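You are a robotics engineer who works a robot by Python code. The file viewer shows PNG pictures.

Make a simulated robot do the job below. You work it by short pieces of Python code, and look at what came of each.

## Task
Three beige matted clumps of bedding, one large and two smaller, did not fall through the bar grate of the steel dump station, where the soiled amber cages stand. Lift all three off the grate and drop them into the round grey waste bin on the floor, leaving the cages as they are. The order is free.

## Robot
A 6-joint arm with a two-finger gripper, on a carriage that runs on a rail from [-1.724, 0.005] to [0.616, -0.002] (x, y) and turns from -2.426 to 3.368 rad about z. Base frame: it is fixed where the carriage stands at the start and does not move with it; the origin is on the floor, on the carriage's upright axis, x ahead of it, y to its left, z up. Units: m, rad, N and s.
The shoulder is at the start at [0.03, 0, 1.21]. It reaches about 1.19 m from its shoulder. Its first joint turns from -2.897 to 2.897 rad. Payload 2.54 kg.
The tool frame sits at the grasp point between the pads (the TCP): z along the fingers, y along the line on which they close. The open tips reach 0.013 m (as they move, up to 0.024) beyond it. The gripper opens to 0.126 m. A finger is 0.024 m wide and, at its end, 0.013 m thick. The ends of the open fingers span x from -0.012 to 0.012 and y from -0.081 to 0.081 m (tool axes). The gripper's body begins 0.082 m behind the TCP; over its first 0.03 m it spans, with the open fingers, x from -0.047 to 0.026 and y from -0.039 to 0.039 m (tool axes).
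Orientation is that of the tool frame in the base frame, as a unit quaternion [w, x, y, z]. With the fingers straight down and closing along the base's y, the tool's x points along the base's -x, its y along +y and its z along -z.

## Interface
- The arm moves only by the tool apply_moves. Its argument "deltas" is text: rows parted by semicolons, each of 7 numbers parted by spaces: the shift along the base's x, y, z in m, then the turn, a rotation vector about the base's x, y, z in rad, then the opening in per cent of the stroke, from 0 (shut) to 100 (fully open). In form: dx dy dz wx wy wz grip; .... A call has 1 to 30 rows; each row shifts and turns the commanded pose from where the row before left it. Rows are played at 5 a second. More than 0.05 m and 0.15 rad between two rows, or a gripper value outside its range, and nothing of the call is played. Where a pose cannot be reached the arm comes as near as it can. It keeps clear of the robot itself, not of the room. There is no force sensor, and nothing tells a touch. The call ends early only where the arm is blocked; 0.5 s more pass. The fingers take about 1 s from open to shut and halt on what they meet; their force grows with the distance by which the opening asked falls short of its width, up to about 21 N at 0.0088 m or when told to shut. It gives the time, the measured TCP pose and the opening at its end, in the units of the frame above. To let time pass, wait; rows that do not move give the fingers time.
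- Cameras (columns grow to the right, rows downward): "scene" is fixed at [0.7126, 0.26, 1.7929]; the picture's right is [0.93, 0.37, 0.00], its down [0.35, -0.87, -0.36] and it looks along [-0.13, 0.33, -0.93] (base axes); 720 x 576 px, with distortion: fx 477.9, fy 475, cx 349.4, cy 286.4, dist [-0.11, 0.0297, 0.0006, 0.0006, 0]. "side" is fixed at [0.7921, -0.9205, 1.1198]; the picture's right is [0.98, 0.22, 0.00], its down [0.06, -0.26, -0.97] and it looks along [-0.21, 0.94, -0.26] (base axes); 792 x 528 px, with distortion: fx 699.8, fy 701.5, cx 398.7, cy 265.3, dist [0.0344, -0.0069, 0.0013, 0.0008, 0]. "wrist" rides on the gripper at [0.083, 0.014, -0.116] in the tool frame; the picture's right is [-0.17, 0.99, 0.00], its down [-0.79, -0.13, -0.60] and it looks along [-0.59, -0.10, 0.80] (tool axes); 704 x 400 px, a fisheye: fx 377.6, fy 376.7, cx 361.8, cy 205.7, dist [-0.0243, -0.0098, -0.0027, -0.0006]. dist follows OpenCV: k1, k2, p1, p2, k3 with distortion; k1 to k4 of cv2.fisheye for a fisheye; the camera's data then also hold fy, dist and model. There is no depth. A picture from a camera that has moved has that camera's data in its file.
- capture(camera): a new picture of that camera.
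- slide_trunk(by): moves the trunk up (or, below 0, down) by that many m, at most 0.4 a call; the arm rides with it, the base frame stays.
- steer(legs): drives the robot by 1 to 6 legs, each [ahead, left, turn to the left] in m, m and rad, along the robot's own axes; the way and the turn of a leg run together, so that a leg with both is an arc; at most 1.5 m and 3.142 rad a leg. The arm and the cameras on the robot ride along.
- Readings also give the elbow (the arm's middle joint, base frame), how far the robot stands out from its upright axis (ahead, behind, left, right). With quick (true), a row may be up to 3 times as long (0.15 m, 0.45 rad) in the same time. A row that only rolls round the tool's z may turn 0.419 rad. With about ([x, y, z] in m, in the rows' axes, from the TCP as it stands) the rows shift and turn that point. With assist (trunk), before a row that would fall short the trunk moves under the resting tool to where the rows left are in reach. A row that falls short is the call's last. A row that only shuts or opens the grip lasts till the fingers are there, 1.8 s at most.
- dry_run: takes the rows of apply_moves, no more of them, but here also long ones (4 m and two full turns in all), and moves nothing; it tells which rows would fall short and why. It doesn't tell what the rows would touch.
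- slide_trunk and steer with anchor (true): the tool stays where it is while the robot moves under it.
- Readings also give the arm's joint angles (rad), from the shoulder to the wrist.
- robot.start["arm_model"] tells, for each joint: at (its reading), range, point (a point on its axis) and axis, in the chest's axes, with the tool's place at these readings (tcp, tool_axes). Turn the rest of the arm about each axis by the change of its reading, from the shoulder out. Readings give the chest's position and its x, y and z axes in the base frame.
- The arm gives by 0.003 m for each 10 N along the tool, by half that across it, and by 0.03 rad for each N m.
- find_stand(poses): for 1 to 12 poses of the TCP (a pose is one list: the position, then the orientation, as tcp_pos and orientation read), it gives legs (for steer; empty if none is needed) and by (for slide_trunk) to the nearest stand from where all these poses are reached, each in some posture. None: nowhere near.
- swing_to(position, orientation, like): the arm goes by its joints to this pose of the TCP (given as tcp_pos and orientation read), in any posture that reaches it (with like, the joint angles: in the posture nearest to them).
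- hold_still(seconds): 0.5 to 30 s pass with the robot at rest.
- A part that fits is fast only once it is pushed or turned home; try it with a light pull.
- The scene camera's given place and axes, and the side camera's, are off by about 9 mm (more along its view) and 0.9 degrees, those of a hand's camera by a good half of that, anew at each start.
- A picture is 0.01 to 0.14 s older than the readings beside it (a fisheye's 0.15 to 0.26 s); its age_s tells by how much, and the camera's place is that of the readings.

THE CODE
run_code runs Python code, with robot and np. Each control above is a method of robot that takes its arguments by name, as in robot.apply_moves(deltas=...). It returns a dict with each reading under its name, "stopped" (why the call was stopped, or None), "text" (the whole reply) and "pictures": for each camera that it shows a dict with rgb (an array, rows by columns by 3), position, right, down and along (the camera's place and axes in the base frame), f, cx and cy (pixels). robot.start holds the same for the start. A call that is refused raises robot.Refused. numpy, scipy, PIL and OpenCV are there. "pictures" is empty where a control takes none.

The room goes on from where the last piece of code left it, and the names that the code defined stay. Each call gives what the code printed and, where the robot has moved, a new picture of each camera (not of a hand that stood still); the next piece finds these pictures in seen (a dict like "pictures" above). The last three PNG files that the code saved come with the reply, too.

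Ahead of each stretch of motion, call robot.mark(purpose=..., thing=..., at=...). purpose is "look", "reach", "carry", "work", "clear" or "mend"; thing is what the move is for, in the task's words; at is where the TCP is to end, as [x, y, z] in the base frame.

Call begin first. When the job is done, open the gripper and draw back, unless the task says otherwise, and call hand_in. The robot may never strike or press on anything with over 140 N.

Request:
begin()

```text
The code runs in /workdir/runs/start0.
time_s: 0.0
tcp_pos: [0.0984, 0.6761, 1.0395]
orientation: [-0.001, 0.0, 1.0, -0.001]
gripper_width: 0.1249
joint angles: [-1.47, 0.674, 0.0, 2.327, 0.0, 1.571, 1.47]
elbow: [0.0582, 0.2749, 1.5604]
trunk travel left (down, up): [-0.43, 0.06]
robot x, y, heading: [-0.0023, -0.0002, 0.001]
stands out: [0.846, 1.954, 0.757, 0.238]
chest position: [-0.0009, -0.0011, 1.2095]
chest axes: [[1.0, 0.0, 0.0], [0.0, 1.0, 0.0], [0.0, 0.0, 1.0]]
at 0 s; pictures: scene, wrist, side
```

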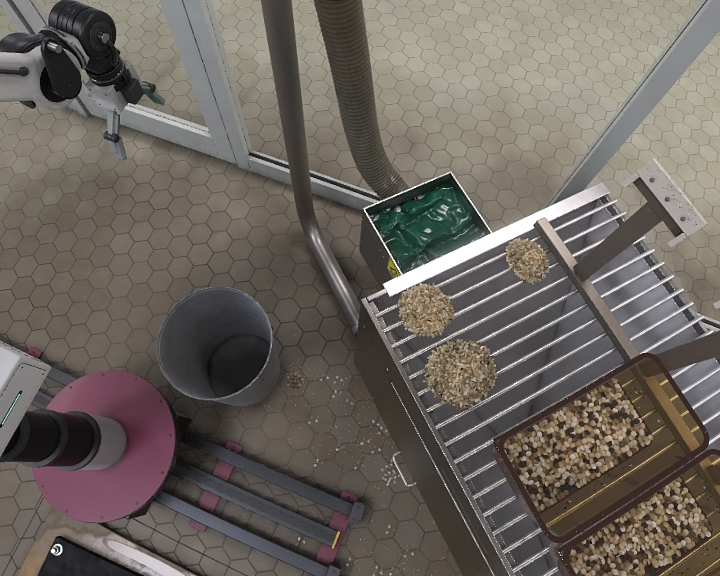

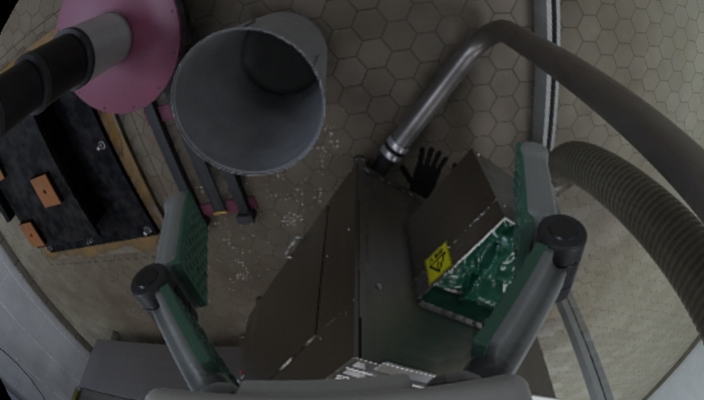

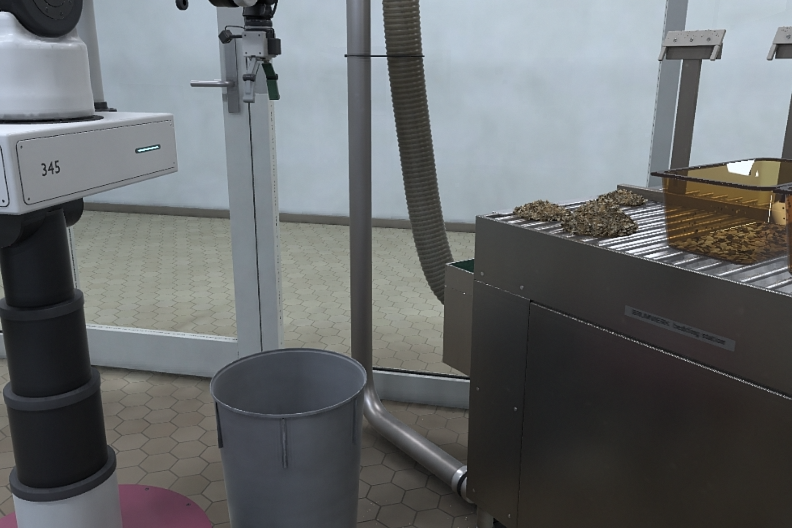

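```python
import numpy as np, cv2
from PIL import Image
s=robot.start
for k,v in s.items():
    if k!='pictures': print(k,':',v)
for c,p in s['pictures'].items():
    print(c,{k:(v if k!='rgb' else v.shape) for k,v in p.items()})
def crop(img,x0,y0,x1,y1,sc,name):
    im=Image.fromarray(img[y0:y1,x0:x1]).resize(((x1-x0)*sc,(y1-y0)*sc),Image.LANCZOS); im.save(name)
P0=s['pictures']
crop(P0['scene']['rgb'],340,160,660,460,4,'a.png')
crop(P0['side']['rgb'],460,140,792,320,4,'b.png')
```

```text
stopped : None
text : time_s: 0.0
tcp_pos: [0.0984, 0.6761, 1.0395]
orientation: [-0.001, 0.0, 1.0, -0.001]
gripper_width: 0.1249
joint angles: [-1.47, 0.674, 0.0, 2.327, 0.0, 1.571, 1.47]
elbow: [0.0582, 0.2749, 1.5604]
trunk travel left (down, up): [-0.43, 0.06]
robot x, y, heading: [-0.0023, -0.0002, 0.001]
stands out: [0.846, 1.954, 0.757, 0.238]
chest position: [-0.0009, -0.0011, 1.2095]
chest axes: [[1.0, 0.0, 0.0], [0.0, 1.0, 0.0], [0.0, 0.0, 1.0]]
time_s : 0.0
tcp_pos : [0.0984, 0.6761, 1.0395]
orientation : [-0.001, 0.0, 1.0, -0.001]
gripper_width : 0.1249
joint angles : [-1.47, 0.674, 0.0, 2.327, 0.0, 1.571, 1.47]
elbow : [0.0582, 0.2749, 1.5604]
trunk travel left (down, up) : [-0.43, 0.06]
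robot x, y, heading : [-0.0023, -0.0002, 0.001]
stands out : [0.846, 1.954, 0.757, 0.238]
chest position : [-0.0009, -0.0011, 1.2095]
chest axes : [[1.0, 0.0, 0.0], [0.0, 1.0, 0.0], [0.0, 0.0, 1.0]]
arm_model : {'at': [-1.46957, 0.67422, 0.0, 2.32722, -0.00017, 1.5708, 1.46957], 'range': [[-2.86234, 2.86234], [-0.90757, 1.46608], [0.0, 0.0], [0.48869, 2.9147], [-2.86234, 2.86234], [-2.00713, 2.00713], [-3.00197, 3.00197]], 'point': [[0.03, 0.0, -0.178], [0.03, 0.0, 0.0], [0.0385, 0.0833, 0.1048], [0.0582, 0.2777, 0.3494], [0.0886, 0.5764, 0.0661], [0.0987, 0.6759, 0.0661], [0.0987, 0.6759, 0.0011]], 'axis': [[0.0, 0.0, -1.0], [0.0, 0.0, 0.0], [0.0, 0.0, 0.0], [0.0, 0.0, 0.0], [0.1011, 0.9949, 0.0], [-0.9949, 0.1011, -0.0001], [0.0001, 0.0, -1.0]], 'slides': [False, False, False, False, False, False, False], 'tcp': [0.0987, 0.6759, -0.1696], 'tool_axes': [[-1.0, 0.0001, -0.0001], [0.0001, 1.0, 0.0], [0.0001, 0.0, -1.0]]}
scene {'position': array([0.7126, 0.26  , 1.7929]), 'right': array([0.929, 0.37 , 0.   ]), 'down': array([ 0.3452, -0.8667, -0.36  ]), 'along': array([-0.1332,  0.3344, -0.933 ]), 'f': 477.9, 'cx': 349.4, 'cy': 286.4, 'fy': 475.0, 'dist': array([-0.11  ,  0.0297,  0.0006,  0.0006,  0.    ]), 'model': 'radial', 'age_s': 0.05, 'rgb': (576, 720, 3)}
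wrist {'position': array([0.0179, 0.6898, 1.1567]), 'right': array([ 1.659e-01,  9.862e-01, -8.000e-04]), 'down': array([ 0.7921, -0.1327,  0.5958]), 'along': array([ 0.5874, -0.0995, -0.8031]), 'f': 377.6, 'cx': 361.8, 'cy': 205.7, 'fy': 376.7, 'dist': array([-0.0243, -0.0098, -0.0027, -0.0006]), 'model': 'fisheye', 'age_s': 0.175, 'rgb': (400, 704, 3)}
side {'position': array([ 0.7921, -0.9205,  1.1198]), 'right': array([0.9751, 0.2217, 0.    ]), 'down': array([ 0.058 , -0.2552, -0.9651]), 'along': array([-0.214 ,  0.9411, -0.2617]), 'f': 699.8, 'cx': 398.7, 'cy': 265.3, 'fy': 701.5, 'dist': array([ 0.0344, -0.0069,  0.0013,  0.0008,  0.    ]), 'model': 'radial', 'age_s': 0.033, 'rgb': (528, 792, 3)}
at 0 s; pictures: a.png, b.png
```

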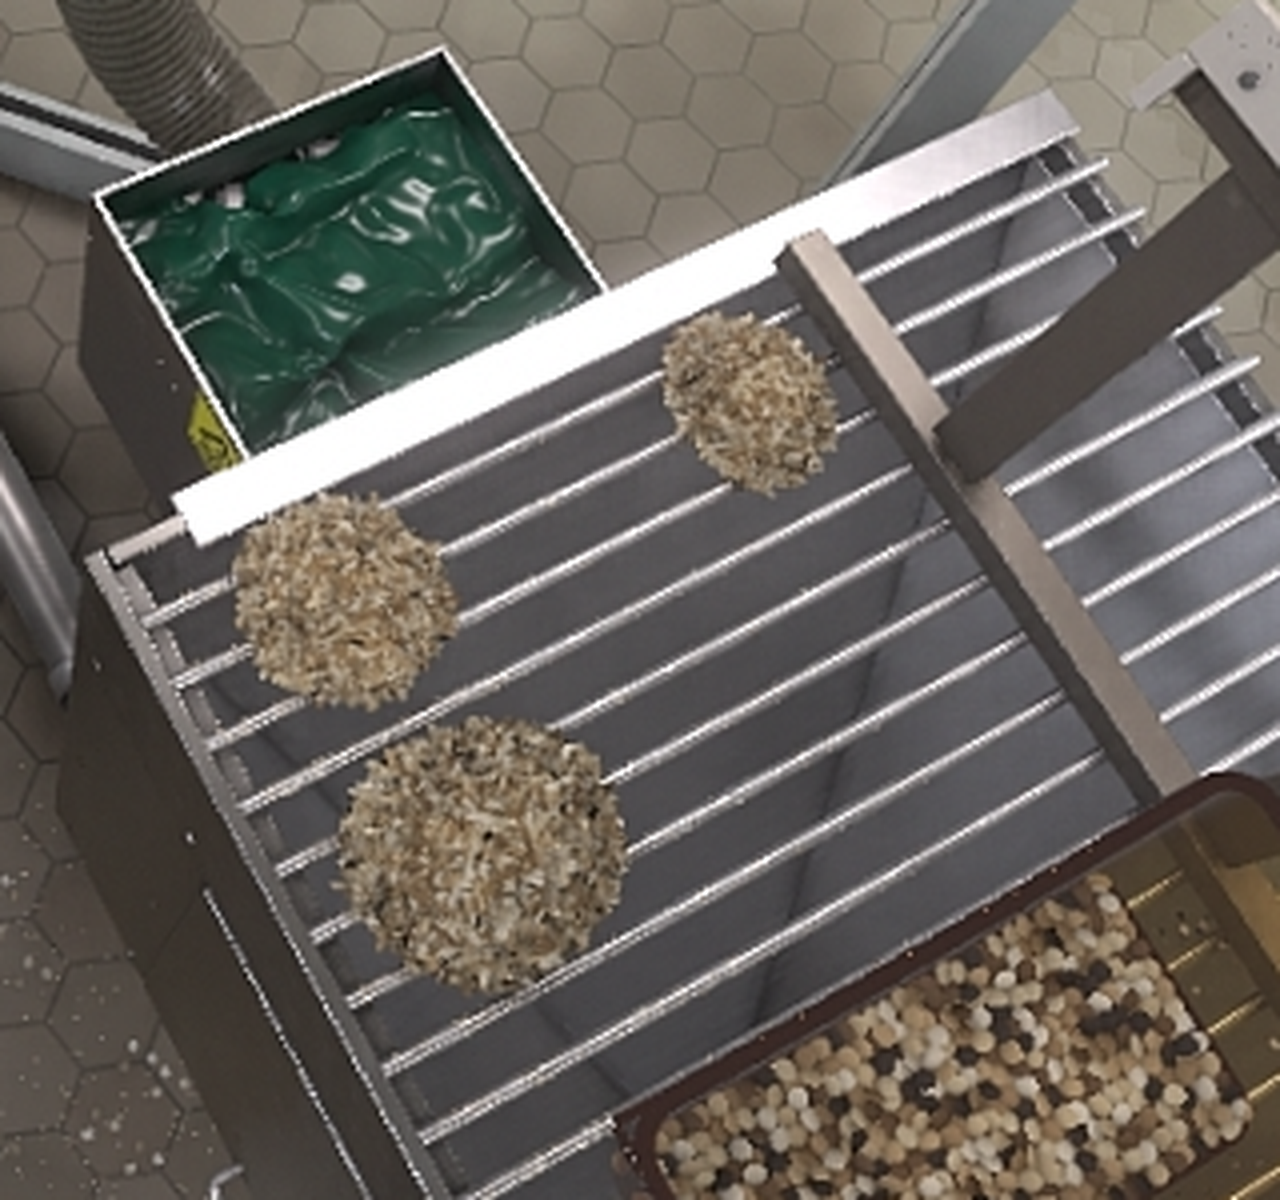

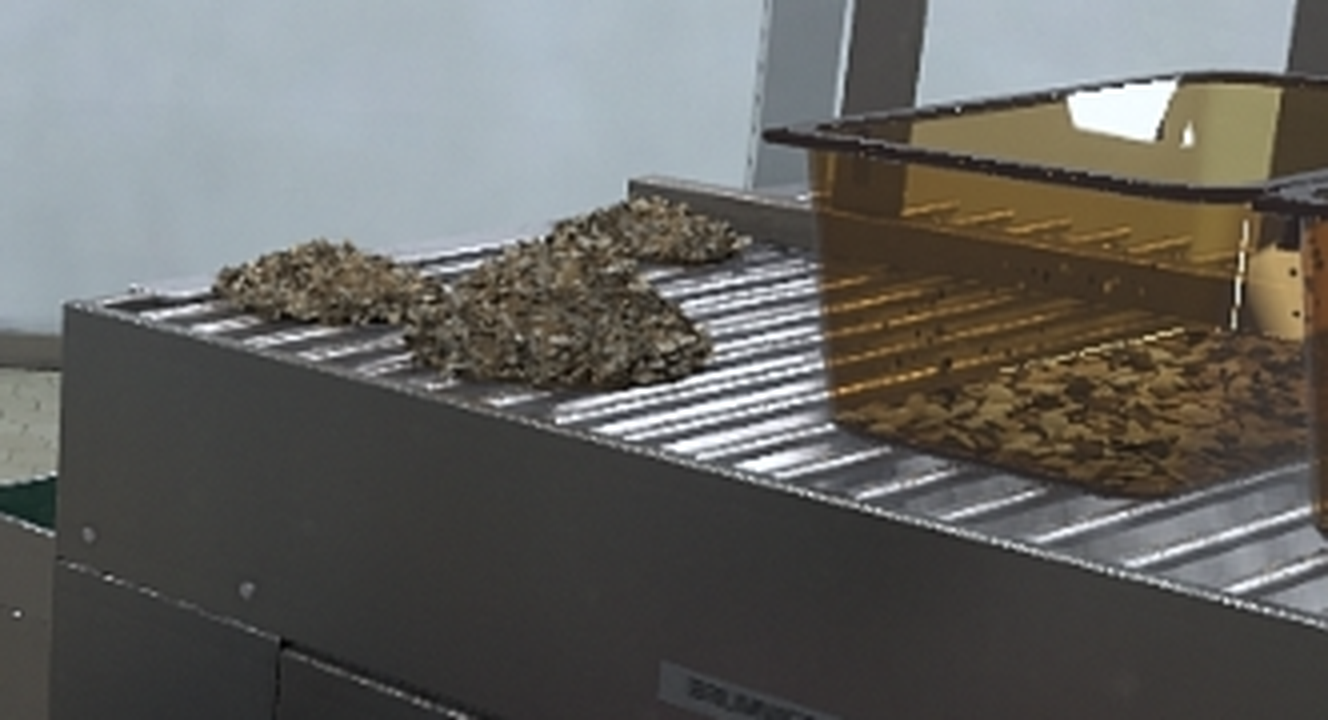

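```python
def ray(c,uv):
    K=np.array([[c['f'],0,c['cx']],[0,c['fy'],c['cy']],[0,0,1.]])
    p=np.array(uv,float).reshape(-1,1,2)
    if c['model']=='fisheye': n=cv2.fisheye.undistortPoints(p,K,np.array(c['dist'],float).reshape(4,1))
    else: n=cv2.undistortPointsIter(p,K,np.array(c['dist'],float),None,None,(3,100,1e-9))
    n=n.reshape(-1,2)
    d=n[:,:1]*c['right']+n[:,1:]*c['down']+c['along']
    d/=np.linalg.norm(d,axis=1,keepdims=True)
    return d[0] if np.ndim(uv)==1 else d
def proj(c,X):
    X=np.array(X,float); X2=X.reshape(-1,3)-c['position']
    Y=np.stack([X2@c['right'],X2@c['down'],X2@c['along']],1)
    K=np.array([[c['f'],0,c['cx']],[0,c['fy'],c['cy']],[0,0,1.]])
    if c['model']=='fisheye': uv,_=cv2.fisheye.projectPoints(Y.reshape(-1,1,3),np.zeros(3),np.zeros(3),K,np.array(c['dist'],float).reshape(4,1))
    else: uv,_=cv2.projectPoints(Y.reshape(-1,1,3),np.zeros(3),np.zeros(3),K,np.array(c['dist'],float))
    uv=uv.reshape(-1,2)
    return uv[0] if X.ndim==1 else uv
def onz(c,uv,z):
    d=ray(c,uv); 
    if d.ndim==1: return c['position']+d*(z-c['position'][2])/d[2]
    return c['position']+d*((z-c['position'][2])/d[:,2])[:,None]
def tri(*obs):
    A=np.zeros((3,3));b=np.zeros(3)
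    for c,uv in obs:
        d=ray(c,uv);M=np.eye(3)-np.outer(d,d);A+=M;b+=M@c['position']
    X=np.linalg.solve(A,b)
    return X,[np.round(proj(c,X)-uv,1) for c,uv in obs]
np.set_printoptions(precision=4,suppress=True,linewidth=150)
sc,sd,wr=P0['scene'],P0['side'],P0['wrist']
A=lambda x,y:(340+(x+.5)/4-.5,160+(y+.5)/4-.5)
B=lambda x,y:(460+(x+.5)/4-.5,140+(y+.5)/4-.5)
print('corner',tri((sc,A(86,560)),(sd,B(65,304))))
print('crossbar end',tri((sc,A(790,243)),(sd,B(630,181))))
print('clump1',tri((sc,A(343,600)),(sd,B(325,278))))
print('clumpL',tri((sc,A(483,855)),(sd,B(558,320))))
print('clump3',tri((sc,A(750,402)),(sd,B(648,230))))
print('cage corner',tri((sc,A(612,1118)),(sd,B(765,134))))
crop(sc['rgb'],130,260,310,430,6,'a.png')
crop(sd['rgb'],190,330,390,450,6,'b.png')
crop(wr['rgb'],150,0,350,190,5,'c.png')
```

```text
corner (array([0.6156, 0.5888, 0.8234]), [array([3. , 0.9]), array([-3.1, -0.3])])
crossbar end (array([0.9262, 0.9066, 0.8519]), [array([4.8, 1.4]), array([-4.6,  0.6])])
clump1 (array([0.7524, 0.6127, 0.8384]), [array([3.6, 1.2]), array([-3.7,  0. ])])
clumpL (array([0.8655, 0.5089, 0.8397]), [array([5.4, 2.1]), array([-6. ,  0.5])])
clump3 (array([0.931 , 0.8078, 0.8375]), [array([4.8, 1.5]), array([-4.8,  0.6])])
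cage corner (array([0.9383, 0.3904, 0.9486]), [array([7.3, 3.2]), array([-7.9,  1.4])])
at 0 s; pictures: a.png, b.png, c.png
```

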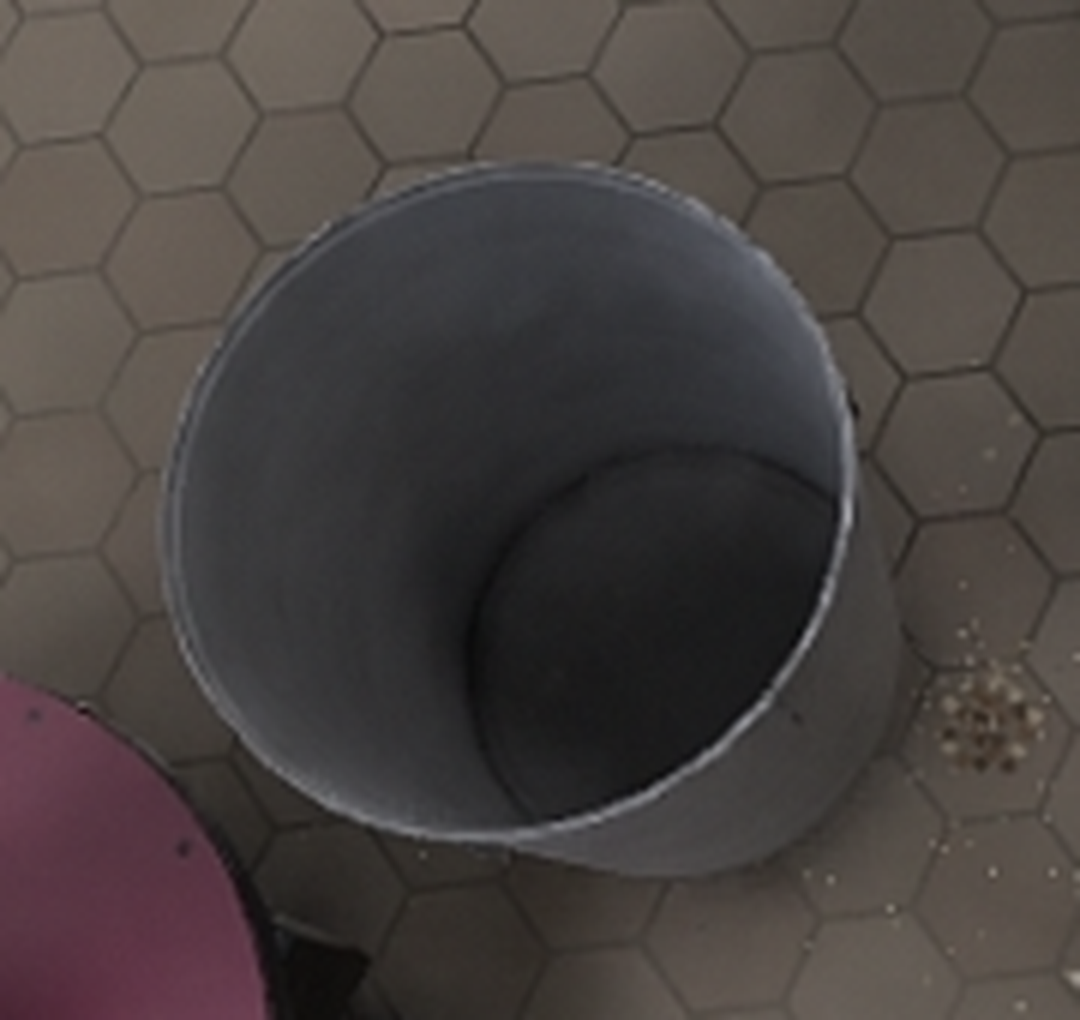

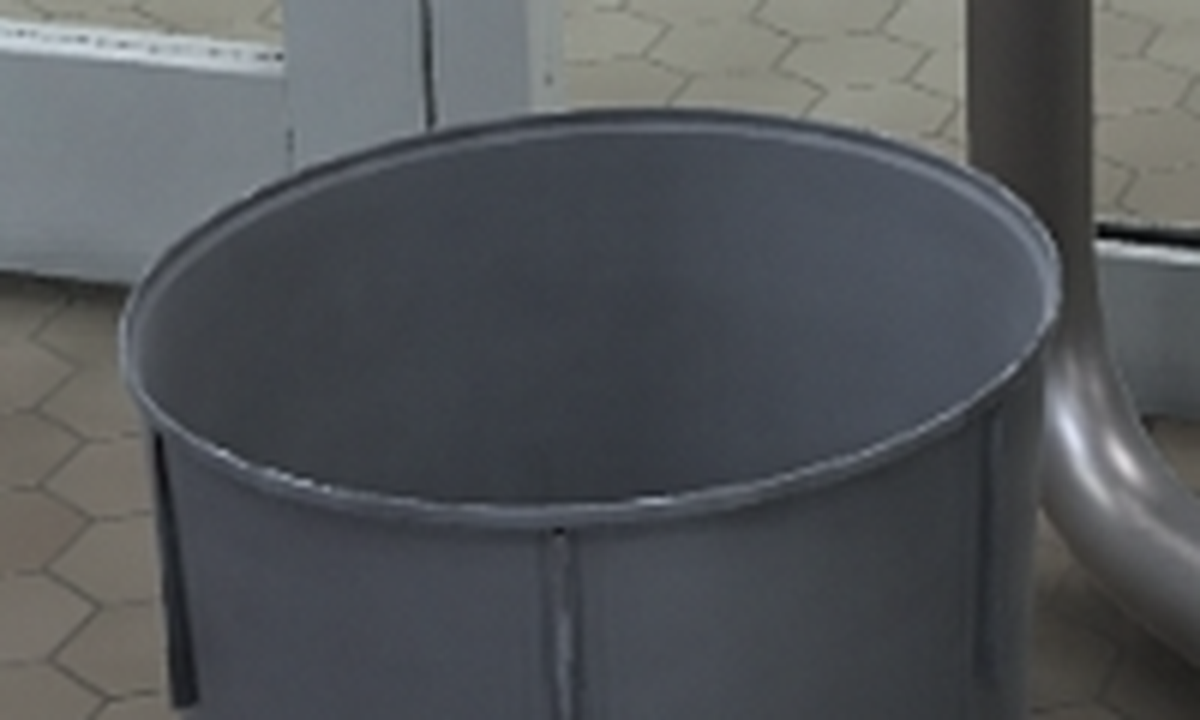

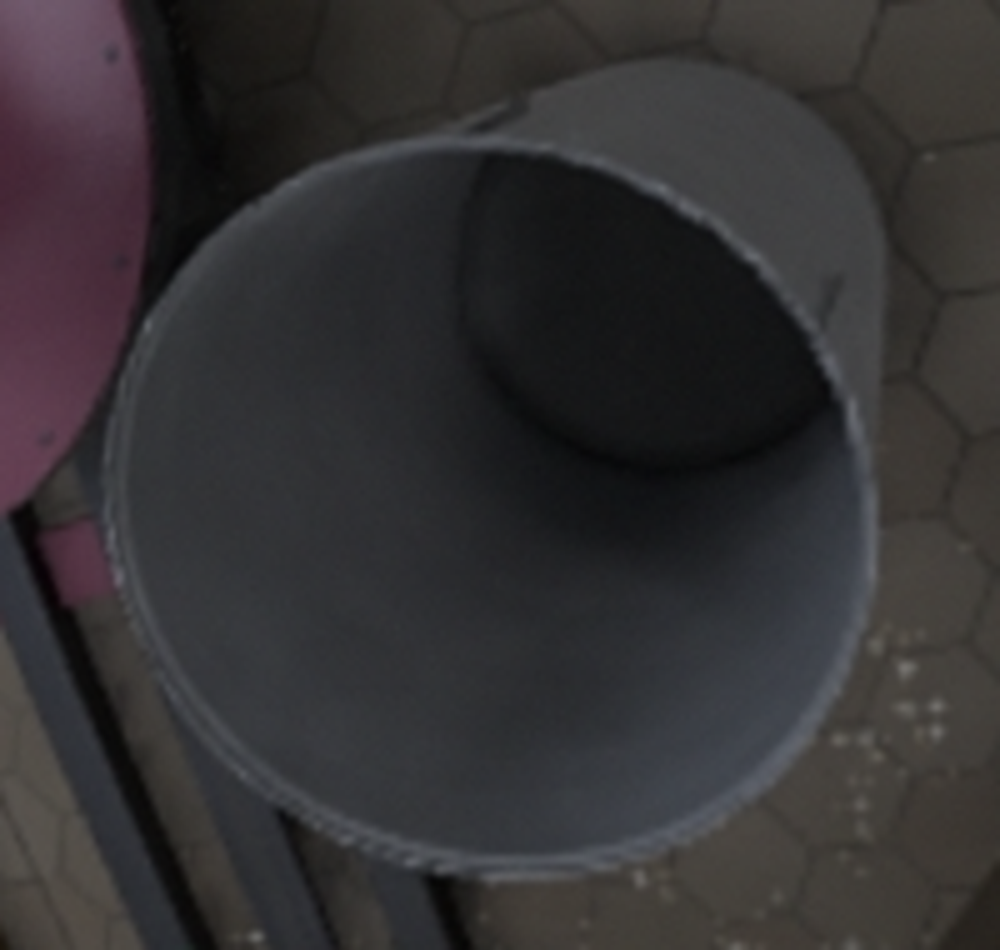

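```python
from scipy.optimize import least_squares
from scipy.spatial.transform import Rotation as Rot
def mk(x0,y0,s): return lambda pts:np.array([(x0+(x+.5)/s-.5,y0+(y+.5)/s-.5) for x,y in pts])
rim_sc=mk(130,260,6)([(165,520),(185,420),(240,315),(330,228),(440,176),(540,162),(640,178),(740,230),(815,320),(853,420),(853,500),(828,600),(770,700),(690,775),(590,822),(480,841),(380,828),(290,785),(215,705),(178,620)])
rim_sd=mk(190,330,6)([(120,350),(145,280),(230,208),(360,152),(500,120),(650,108),(800,120),(930,155),(1025,212),(1061,280),(1030,355),(940,425),(800,482),(650,512),(500,520),(350,503),(230,465),(150,412)])
rim_wr=mk(150,0,5)([(104,480),(125,370),(180,275),(270,195),(370,150),(470,137),(570,152),(680,200),(780,280),(850,395),(877,520),(860,630),(800,750),(700,835),(600,872),(500,880),(390,862),(280,810),(190,725),(125,610)])
for z in [0.40,0.45,0.5,0.55]:
    for n,c,r in [('sc',sc,rim_sc),('sd',sd,rim_sd),('wr',wr,rim_wr)]:
        X=onz(c,r,z)[:,:2]
        f=least_squares(lambda p:np.linalg.norm(X-p[:2],axis=1)-p[2],[*X.mean(0),.15])
        print(z,n,f.x,f.fun.std().round(4))
crop(sc['rgb'],60,40,200,180,7,'a.png')
crop(sd['rgb'],200,0,320,120,8,'b.png')
crop(wr['rgb'],300,100,620,400,4,'c.png')
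```

```text
0.4 sc [0.1996 0.4427 0.1766] 0.0007
0.4 sd [0.1753 0.5751 0.1939] 0.0038
0.4 wr [0.2603 0.3833 0.1817] 0.0009
0.45 sc [0.218  0.4362 0.1703] 0.0007
0.45 sd [0.2182 0.4712 0.1804] 0.0036
0.45 wr [0.2443 0.4035 0.1697] 0.0008
0.5 sc [0.2364 0.4296 0.1639] 0.0007
0.5 sd [0.261  0.3673 0.167 ] 0.0033
0.5 wr [0.2283 0.4238 0.1577] 0.0008
0.55 sc [0.2549 0.423  0.1576] 0.0006
0.55 sd [0.3039 0.2635 0.1535] 0.003
0.55 wr [0.2122 0.444  0.1457] 0.0007
at 0 s; pictures: a.png, b.png, c.png
```

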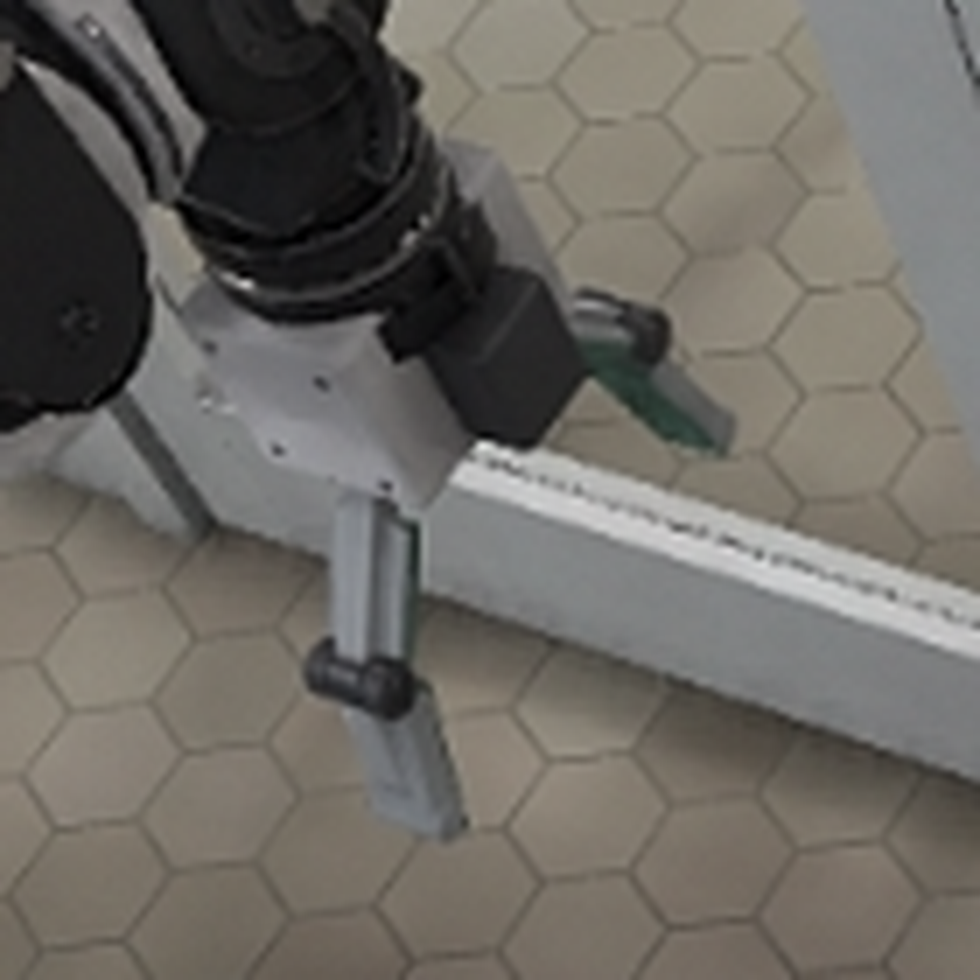

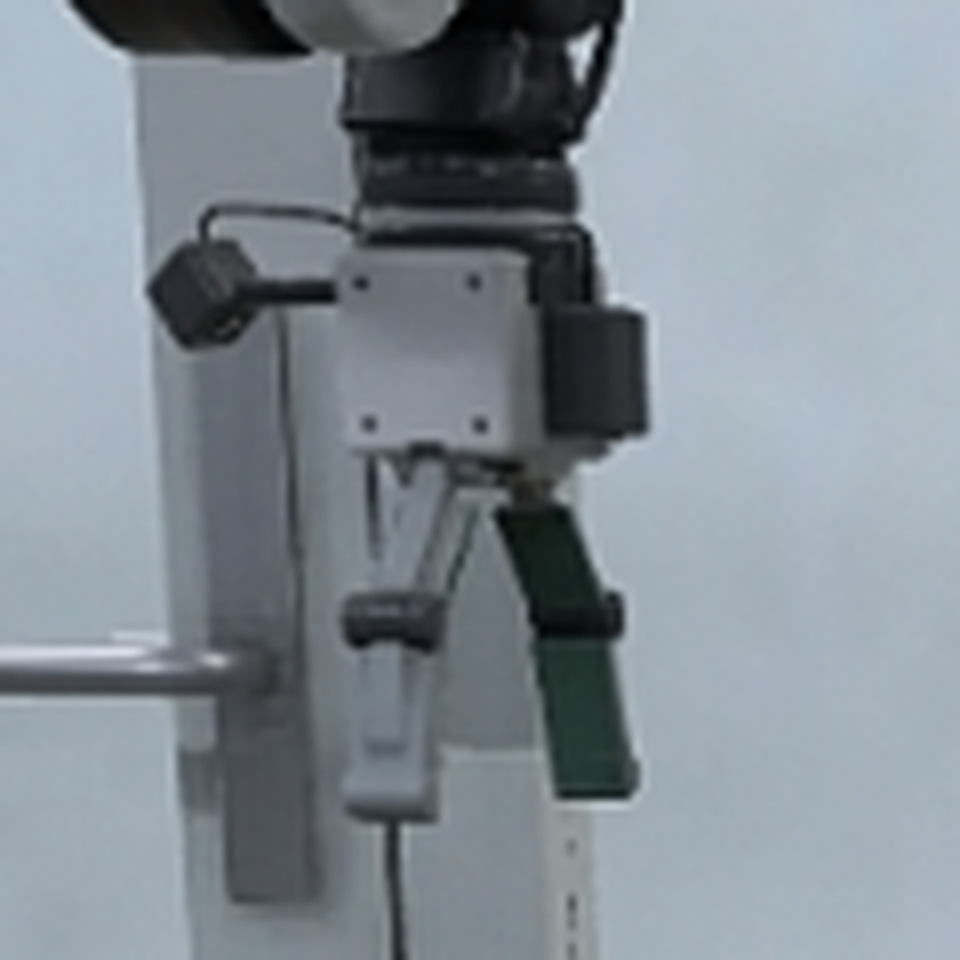

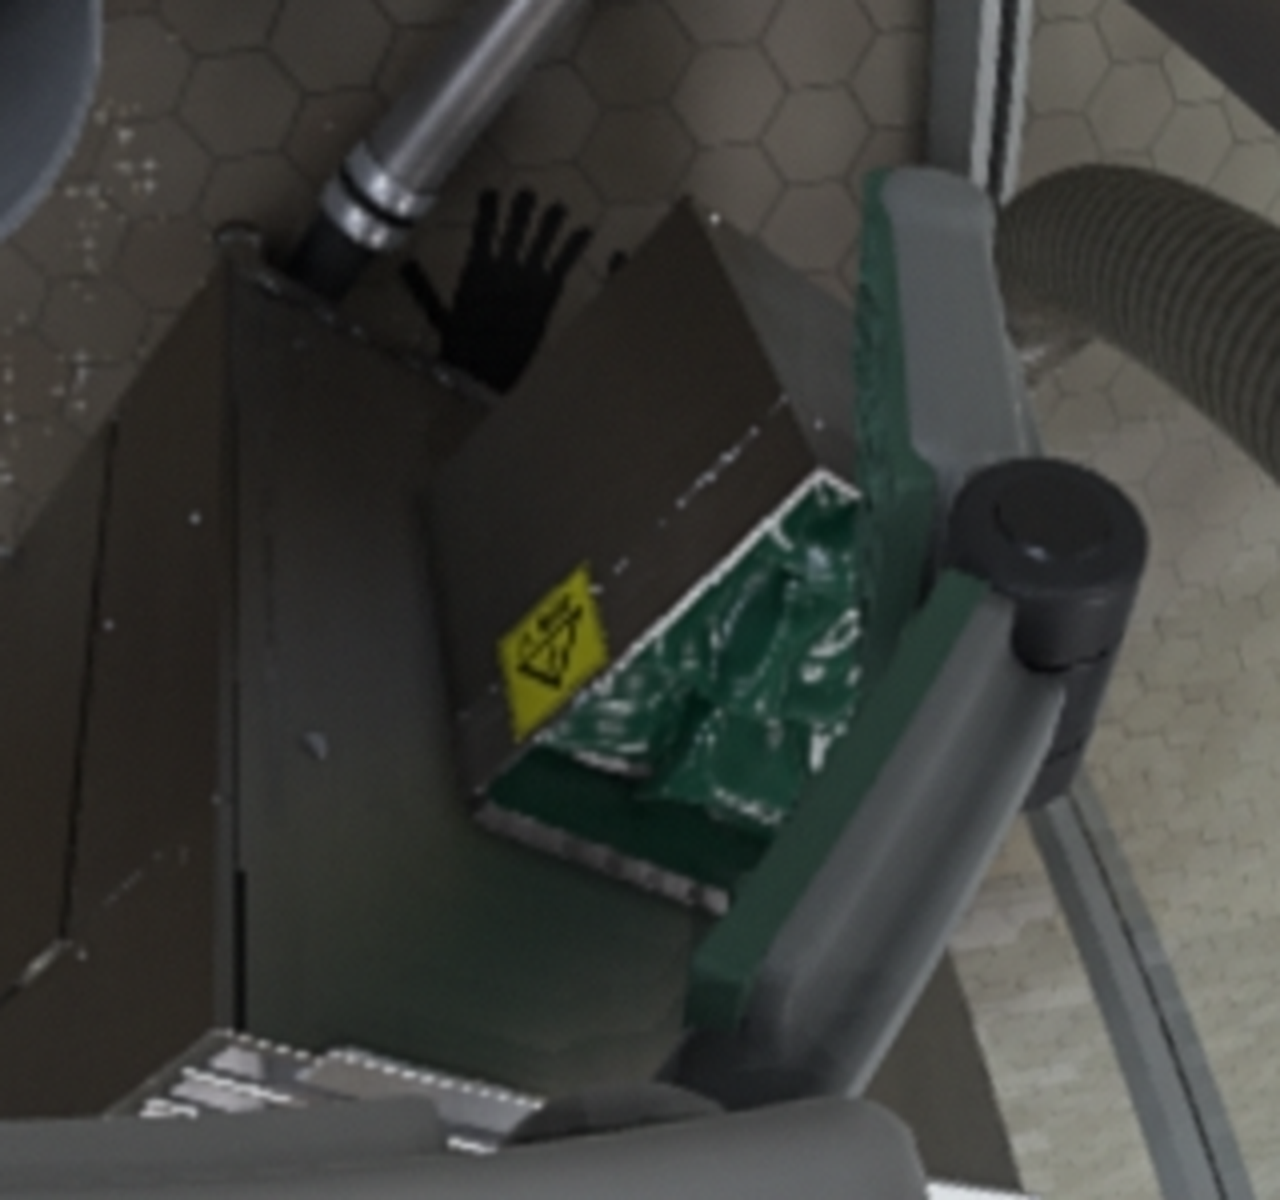

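```python
def adj(c,p):
    R=Rot.from_rotvec(p[3:6]).as_matrix(); d=dict(c)
    d['position']=np.array(c['position'])+p[:3]
    for k in ('right','down','along'): d[k]=R@c[k]
    return d
Ga=mk(60,40,7);Gb=mk(200,0,8);Wc=mk(300,100,4)
known=[('sd',Gb([(594,798)])[0],[0.0984,0.6761+0.064,1.0265]),('sd',Gb([(391,820)])[0],[0.0984,0.6761-0.073,1.0265]),
       ('sc',Ga([(425,828)])[0],[0.0984,0.6761-0.076,1.029]),('sc',Ga([(698,447)])[0],[0.0984,0.6761+0.064,1.0265])]
pts=[{'sc':A(86,560),'sd':B(65,304),'wr':Wc([(220,1032)])[0]},
     {'sc':A(778,252),'sd':B(630,181)},
     {'sc':A(97,197),'sd':(446.5,264.5),'wr':Wc([(822,470)])[0]},
     {'sc':A(612,1118),'sd':B(765,134)},
     {'sc':A(97,664),'sd':B(89,535),'wr':Wc([(215,800)])[0]},
     {'sc':A(190,838),'sd':B(247,590)},
     {'sc':A(207,888),'sd':B(281,640),'wr':Wc([(65,942)])[0]}]
C0={'sc':sc,'sd':sd,'wr':wr}
for p in pts: print(tri(*[(C0[k],v) for k,v in p.items()]))
crop(sd['rgb'],430,190,590,440,5,'a.png')
crop(sc['rgb'],340,280,440,420,8,'b.png')
```

```text
(array([0.6122, 0.5849, 0.8168]), [array([0.8, 2.9]), array([-4.9,  2.9]), array([4.6, 5.4])])
(array([0.9231, 0.8975, 0.8529]), [array([5.8, 1.8]), array([-5.6,  0.7])])
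(array([0.5   , 0.9048, 0.6173]), [array([0.1, 3.7]), array([-3.9,  1.6]), array([6.3, 4.9])])
(array([0.9383, 0.3904, 0.9486]), [array([7.3, 3.2]), array([-7.9,  1.4])])
(array([0.6253, 0.5773, 0.6795]), [array([0.5, 0.1]), array([-7.1,  6.8]), array([3.6, 9.4])])
(array([0.7225, 0.4944, 0.695 ]), [array([3.7, 1.3]), array([-4.5, -0.2])])
(array([0.7384, 0.4688, 0.6712]), [array([1.3, 3.2]), array([-6.4,  2.5]), array([3.8, 3.8])])
at 0 s; pictures: a.png, b.png
```

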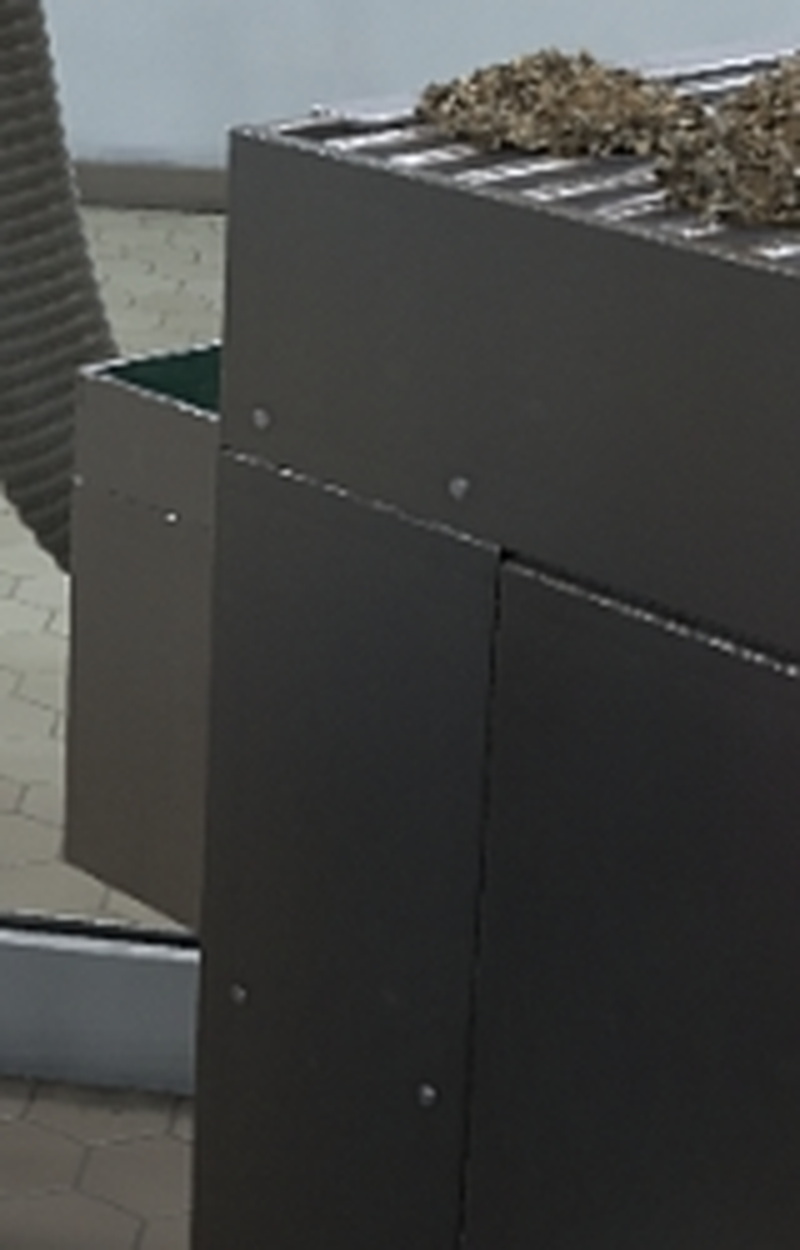

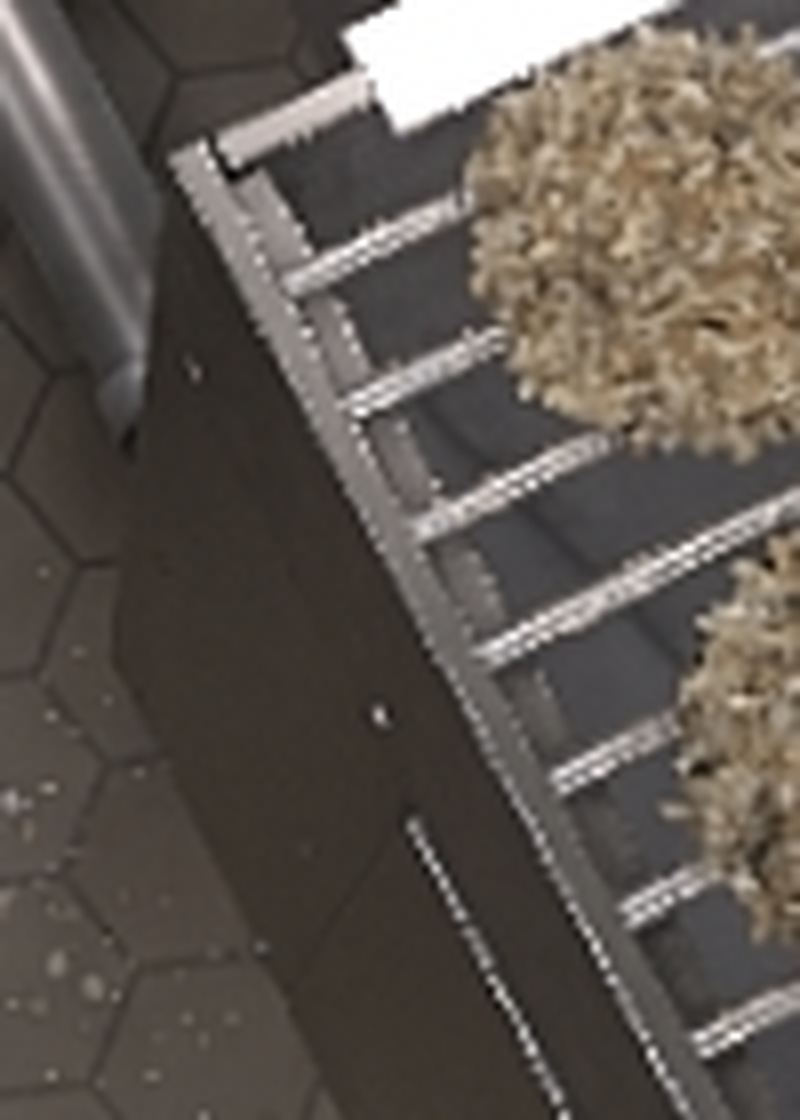

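```python
pts[4].pop('wr')
pts.append({'sd':mk(430,190,5)([(65,858)])[0],'wr':Wc([(687,198)])[0],'sc':A(78,362)})
X0=[tri(*[(C0[k],v) for k,v in p.items()])[0] for p in pts]
rims={'sc':rim_sc,'sd':rim_sd,'wr':rim_wr}
def res(x,verbose=False):
    C={k:adj(C0[k],x[6*i:6*i+6]) for i,k in enumerate(['sc','sd','wr'])}
    r=[]
    for i,(sp,sr) in enumerate([(.006,.009),(.006,.009),(.003,.0055)]):
        r+=list(x[6*i:6*i+3]/sp)+list(x[6*i+3:6*i+6]/sr)
    b=x[18:22]
    for k in rims:
        X=onz(C[k],rims[k],b[2])[:,:2]; e=(np.linalg.norm(X-b[:2],axis=1)-b[3])/(.003 if k!='sd' else .006); r+=list(e)
        if verbose: print(k,'rim',np.abs(e).max())
    for k,uv,X in known:
        e=(proj(C[k],X)-uv); r+=list(e/1.2)
        if verbose: print('known',k,e)
    for j,p in enumerate(pts):
        X=x[22+3*j:25+3*j]
        for k,uv in p.items():
            e=proj(C[k],X)-uv; r+=list(e/0.7)
            if verbose: print(j,k,X,e)
    return np.array(r)
x0=np.r_[np.zeros(18),.23,.43,.48,.165,np.ravel(X0)]
f=least_squares(res,x0,loss='soft_l1'); res(f.x,True); print(f.x[:18].reshape(3,6),f.x[18:22])
cal={k:f.x[6*i:6*i+6] for i,k in enumerate(['sc','sd','wr'])}
SC,SD,WR=[adj(C0[k],cal[k]) for k in ['sc','sd','wr']]
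print('clump1',tri((SC,A(343,600)),(SD,B(325,278))))
print('clumpL',tri((SC,A(483,855)),(SD,B(558,320))))
print('clump3',tri((SC,A(750,402)),(SD,B(648,230))))
```

```text
sc rim 0.5157965536086625
sd rim 0.42553849874579314
wr rim 0.45423229280013483
known sd [-0.5461  0.1116]
known sd [1.2477 0.423 ]
known sc [ 0.6067 -1.5875]
known sc [-1.8237  1.0957]
0 sc [0.6228 0.5742 0.7955] [0.0772 0.0398]
0 sd [0.6228 0.5742 0.7955] [ 0.029  -0.1839]
0 wr [0.6228 0.5742 0.7955] [-0.0421 -0.1761]
1 sc [0.9325 0.8961 0.8189] [0.5759 0.1562]
1 sd [0.9325 0.8961 0.8189] [-0.6647  0.0547]
2 sc [0.5097 0.9016 0.586 ] [0.019  0.0676]
2 sd [0.5097 0.9016 0.586 ] [ 0.043  -0.0938]
2 wr [0.5097 0.9016 0.586 ] [-0.0003 -0.0725]
3 sc [0.947  0.3754 0.9267] [0.0748 0.0296]
3 sd [0.947  0.3754 0.9267] [-0.0754  0.0125]
4 sc [0.6418 0.5538 0.672 ] [-0.0011 -0.0003]
4 sd [0.6418 0.5538 0.672 ] [0.001  0.0001]
5 sc [0.7315 0.4744 0.672 ] [-0.1263 -0.0402]
5 sd [0.7315 0.4744 0.672 ] [0.1129 0.0025]
6 sc [0.7505 0.4546 0.6519] [-0.4988 -0.5313]
6 sd [0.7505 0.4546 0.6519] [0.1703 0.6012]
6 wr [0.7505 0.4546 0.6519] [-0.0538  1.05  ]
7 sd [0.5044 0.8975 0.3029] [ 0.2827 -0.1035]
7 wr [0.5044 0.8975 0.3029] [-0.3097 -0.2257]
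7 sc [0.5044 0.8975 0.3029] [ 0.0336 -0.2622]
[[ 0.0037 -0.0064  0.0045 -0.0162 -0.0136  0.0027]
 [-0.0009  0.0085 -0.0046 -0.0178 -0.0015  0.0008]
 [-0.0009  0.0002 -0.0011  0.0004  0.0005 -0.0004]] [0.2421 0.4052 0.4509 0.169 ]
clump1 (array([0.7603, 0.6001, 0.8101]), [array([-0.6, -0.2]), array([ 0.6, -0. ])])
clumpL (array([0.8743, 0.494 , 0.8153]), [array([-0.,  0.]), array([ 0., -0.])])
clump3 (array([0.9406, 0.8024, 0.8061]), [array([-0.6, -0.2]), array([ 0.6, -0.1])])
at 0 s; pictures: none, as the robot has not moved
```

```python
def topview(c,z,x0,x1,y0,y1,ppm,name=None,grid=0.05,marks=[]):
    W=int((x1-x0)*ppm);H=int((y1-y0)*ppm)
    xs=x0+(np.arange(W)+.5)/ppm; ys=y1-(np.arange(H)+.5)/ppm
    XX,YY=np.meshgrid(xs,ys); P=np.stack([XX.ravel(),YY.ravel(),np.full(XX.size,z)],1)
    uv=proj(c,P).astype(np.float32).reshape(H,W,2)
    im=cv2.remap(c['rgb'],uv[...,0],uv[...,1],cv2.INTER_CUBIC).copy()
    if grid:
        for g in np.arange(np.ceil(x0/grid)*grid,x1,grid):
            u=int((g-x0)*ppm); cv2.line(im,(u,0),(u,H),(0,200,255),1); cv2.putText(im,'%.2f'%g,(u+2,12),0,.45,(255,255,0),1)
        for g in np.arange(np.ceil(y0/grid)*grid,y1,grid):
            v=int((y1-g)*ppm); cv2.line(im,(0,v),(W,v),(0,200,255),1); cv2.putText(im,'%.2f'%g,(2,v-2),0,.45,(255,255,0),1)
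    for m in marks: cv2.circle(im,(int((m[0]-x0)*ppm),int((y1-m[1])*ppm)),4,(255,0,0),-1)
    if name: Image.fromarray(im).save(name)
    return im
topview(SC,0.805,0.58,1.18,0.33,0.95,1900,'a.png')
# bars
bars=[((146,620),(660,375)),((178,684),(675,440)),((212,746),(725,489)),((243,808),(910,468)),((278,872),(945,525)),((314,938),(985,582)),((350,1004),(1024,637)),((386,1070),(1062,696)),((425,1139),(1098,754))]
for a,b in bars:
    a=onz(SC,A(*a),.795);b=onz(SC,A(*b),.795);d=b-a;ang=np.arctan2(d[1],d[0]);print(a,b,np.degrees(ang))
# pipe
for uv in [(359,20),(360,200),(361,340)]: 
    d=ray(SD,uv);print(d[:2]/np.linalg.norm(d[:2]))
print('pipe',tri((SC,(302,205)),(SD,(362,392)),(WR,(497,32))))
crop(sd['rgb'],500,170,670,260,8,'b.png')
```

```text
[0.6657 0.5542 0.795 ] [0.8905 0.8049 0.795 ] 48.12508755665522
[0.6946 0.5268 0.795 ] [0.9095 0.7685 0.795 ] 48.371964816521704
[0.7236 0.5013 0.795 ] [0.9445 0.7502 0.795 ] 48.40389304857775
[0.7506 0.4758 0.795 ] [1.0433 0.8043 0.795 ] 48.29531420232496
[0.7794 0.4505 0.795 ] [1.0706 0.7775 0.795 ] 48.3135711810024
[0.8085 0.4248 0.795 ] [1.1003 0.7524 0.795 ] 48.30347653838139
[0.8371 0.3996 0.795 ] [1.1288 0.7286 0.795 ] 48.44486181519742
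[0.8653 0.3748 0.795 ] [1.1569 0.7028 0.795 ] 48.36405710983574
[0.895  0.3495 0.795 ] [1.1835 0.6775 0.795 ] 48.67369704235252
[-0.2742  0.9617]
[-0.2772  0.9608]
[-0.2794  0.9602]
pipe (array([0.2193, 1.0488, 0.1214]), [array([3.1, 7.2]), array([-0.6, -5.2]), array([ 3.4, -5.6])])
at 0 s; pictures: a.png, b.png
```

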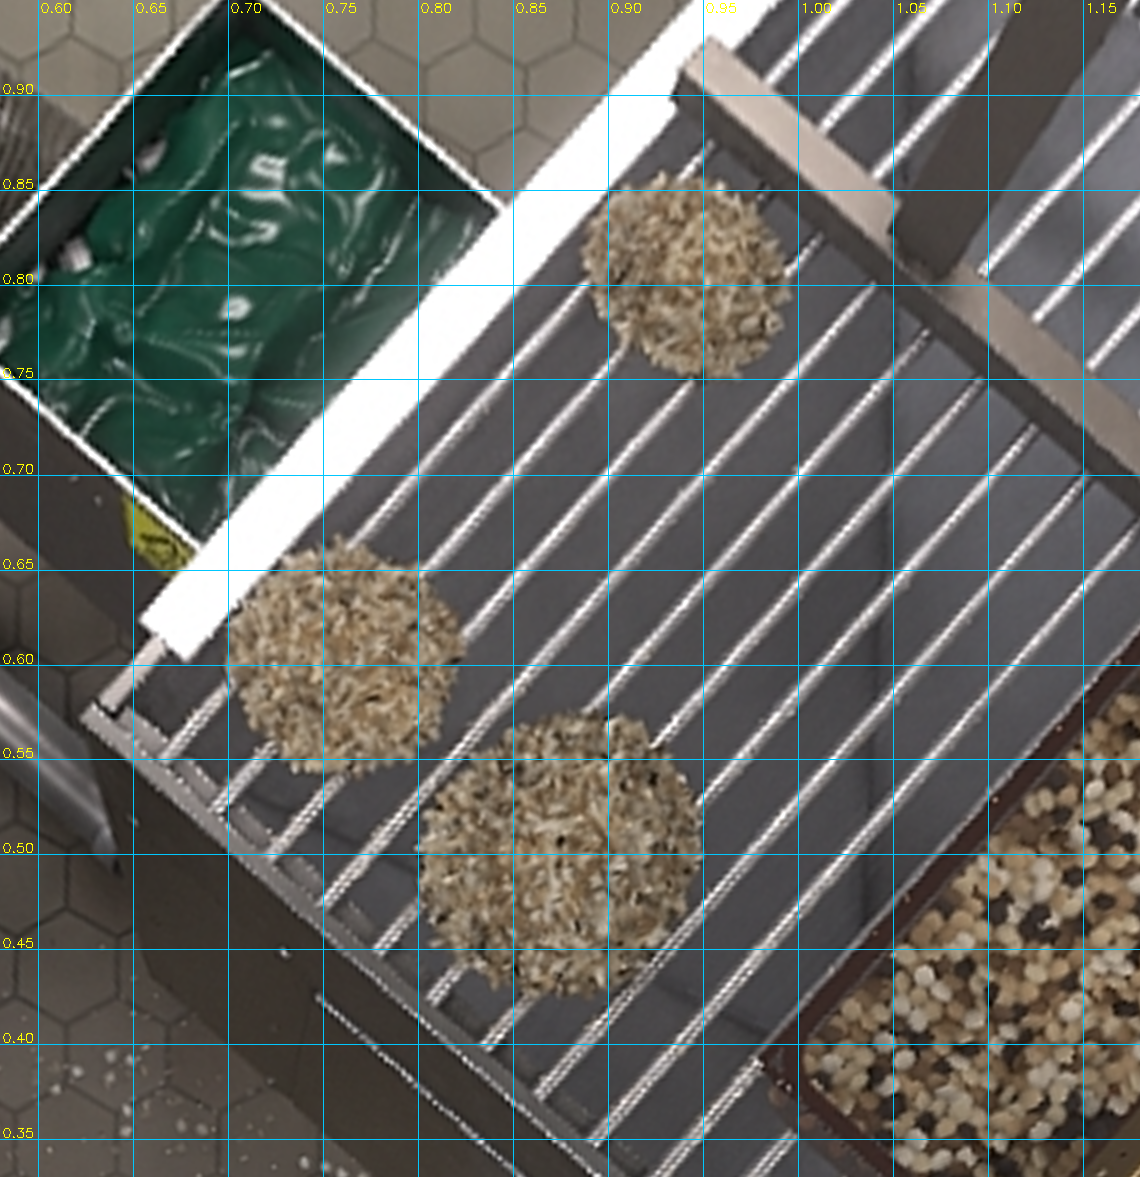

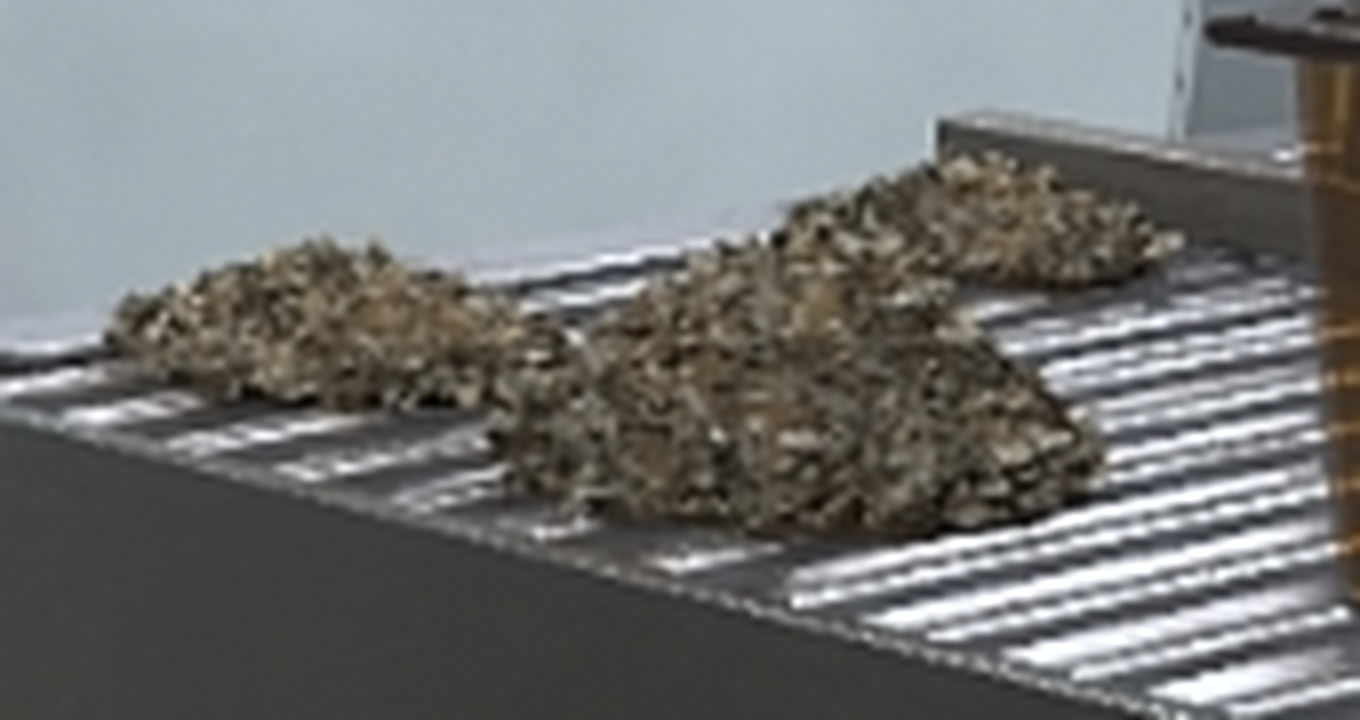

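```python
def circ(X):
    f=least_squares(lambda p:np.linalg.norm(X[:,:2]-p[:2],axis=1)-p[2],[*X[:,:2].mean(0),.15]);return f.x
b=onz(SC,mk(130,260,6)([(900,620),(880,730),(830,805),(760,860),(680,877)]),0.0); print('bin foot r',np.linalg.norm(b[:,:2]-[.2421,.4052],axis=1))
b=onz(WR,mk(150,0,5)([(620,63),(690,58),(790,93),(860,165),(885,250)]),0.0); print('bin foot r',np.linalg.norm(b[:,:2]-[.2421,.4052],axis=1))
for z in [.08,.12,.16,.2]:
    print(z,circ(onz(SC,[(115,370),(150,383),(170,408),(176,440),(168,477),(140,510),(100,523),(60,512),(38,485),(65,387)],z)),circ(onz(WR,[(174,0),(180,30),(176,58),(152,101),(122,112),(95,108),(76,93)],z)))
crop(sc['rgb'],560,140,720,380,5,'a.png')
crop(sd['rgb'],640,10,792,200,6,'b.png')
def Q(yaw):  # fingers down; yaw 0 = closing along base y
    R=Rot.from_euler('z',yaw)*Rot.from_quat([0,1,0,0]); q=R.as_quat(); return [q[3],q[0],q[1],q[2]]
poses=[[0.941,0.803,0.82]+Q(np.radians(0)),[0.941,0.803,0.98]+Q(0),[0.76,0.603,0.82]+Q(np.radians(-42)),[0.874,0.5,0.82]+Q(np.radians(-42)),[0.242,0.405,0.53]+Q(0),[0.242,0.405,0.9]+Q(0)]
print(robot.find_stand(poses=poses))
print('chest',tri((SC,(50,366)),(SD,(172,114))))
```

```text
bin foot r [0.1325 0.1296 0.1312 0.1375 0.139 ]
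bin foot r [0.1435 0.1427 0.1401 0.1382 0.1352]
0.08 [-0.0891 -0.0409  0.2648] [-0.0164 -0.1477  0.2826]
0.12 [-0.0704 -0.034   0.2586] [-0.0152 -0.1165  0.2721]
0.16 [-0.0516 -0.0272  0.2524] [-0.0139 -0.0854  0.2615]
0.2 [-0.0329 -0.0203  0.2463] [-0.0127 -0.0542  0.251 ]
{'stopped': None, 'text': 'legs: None\nby: None', 'legs': None, 'by': None, 'pictures': {}}
chest (array([0.1718, 0.1825, 1.0187]), [array([-15.1,  -0.3]), array([13.2,  7.4])])
at 0 s; pictures: scene, wrist, side, a.png, b.png
```

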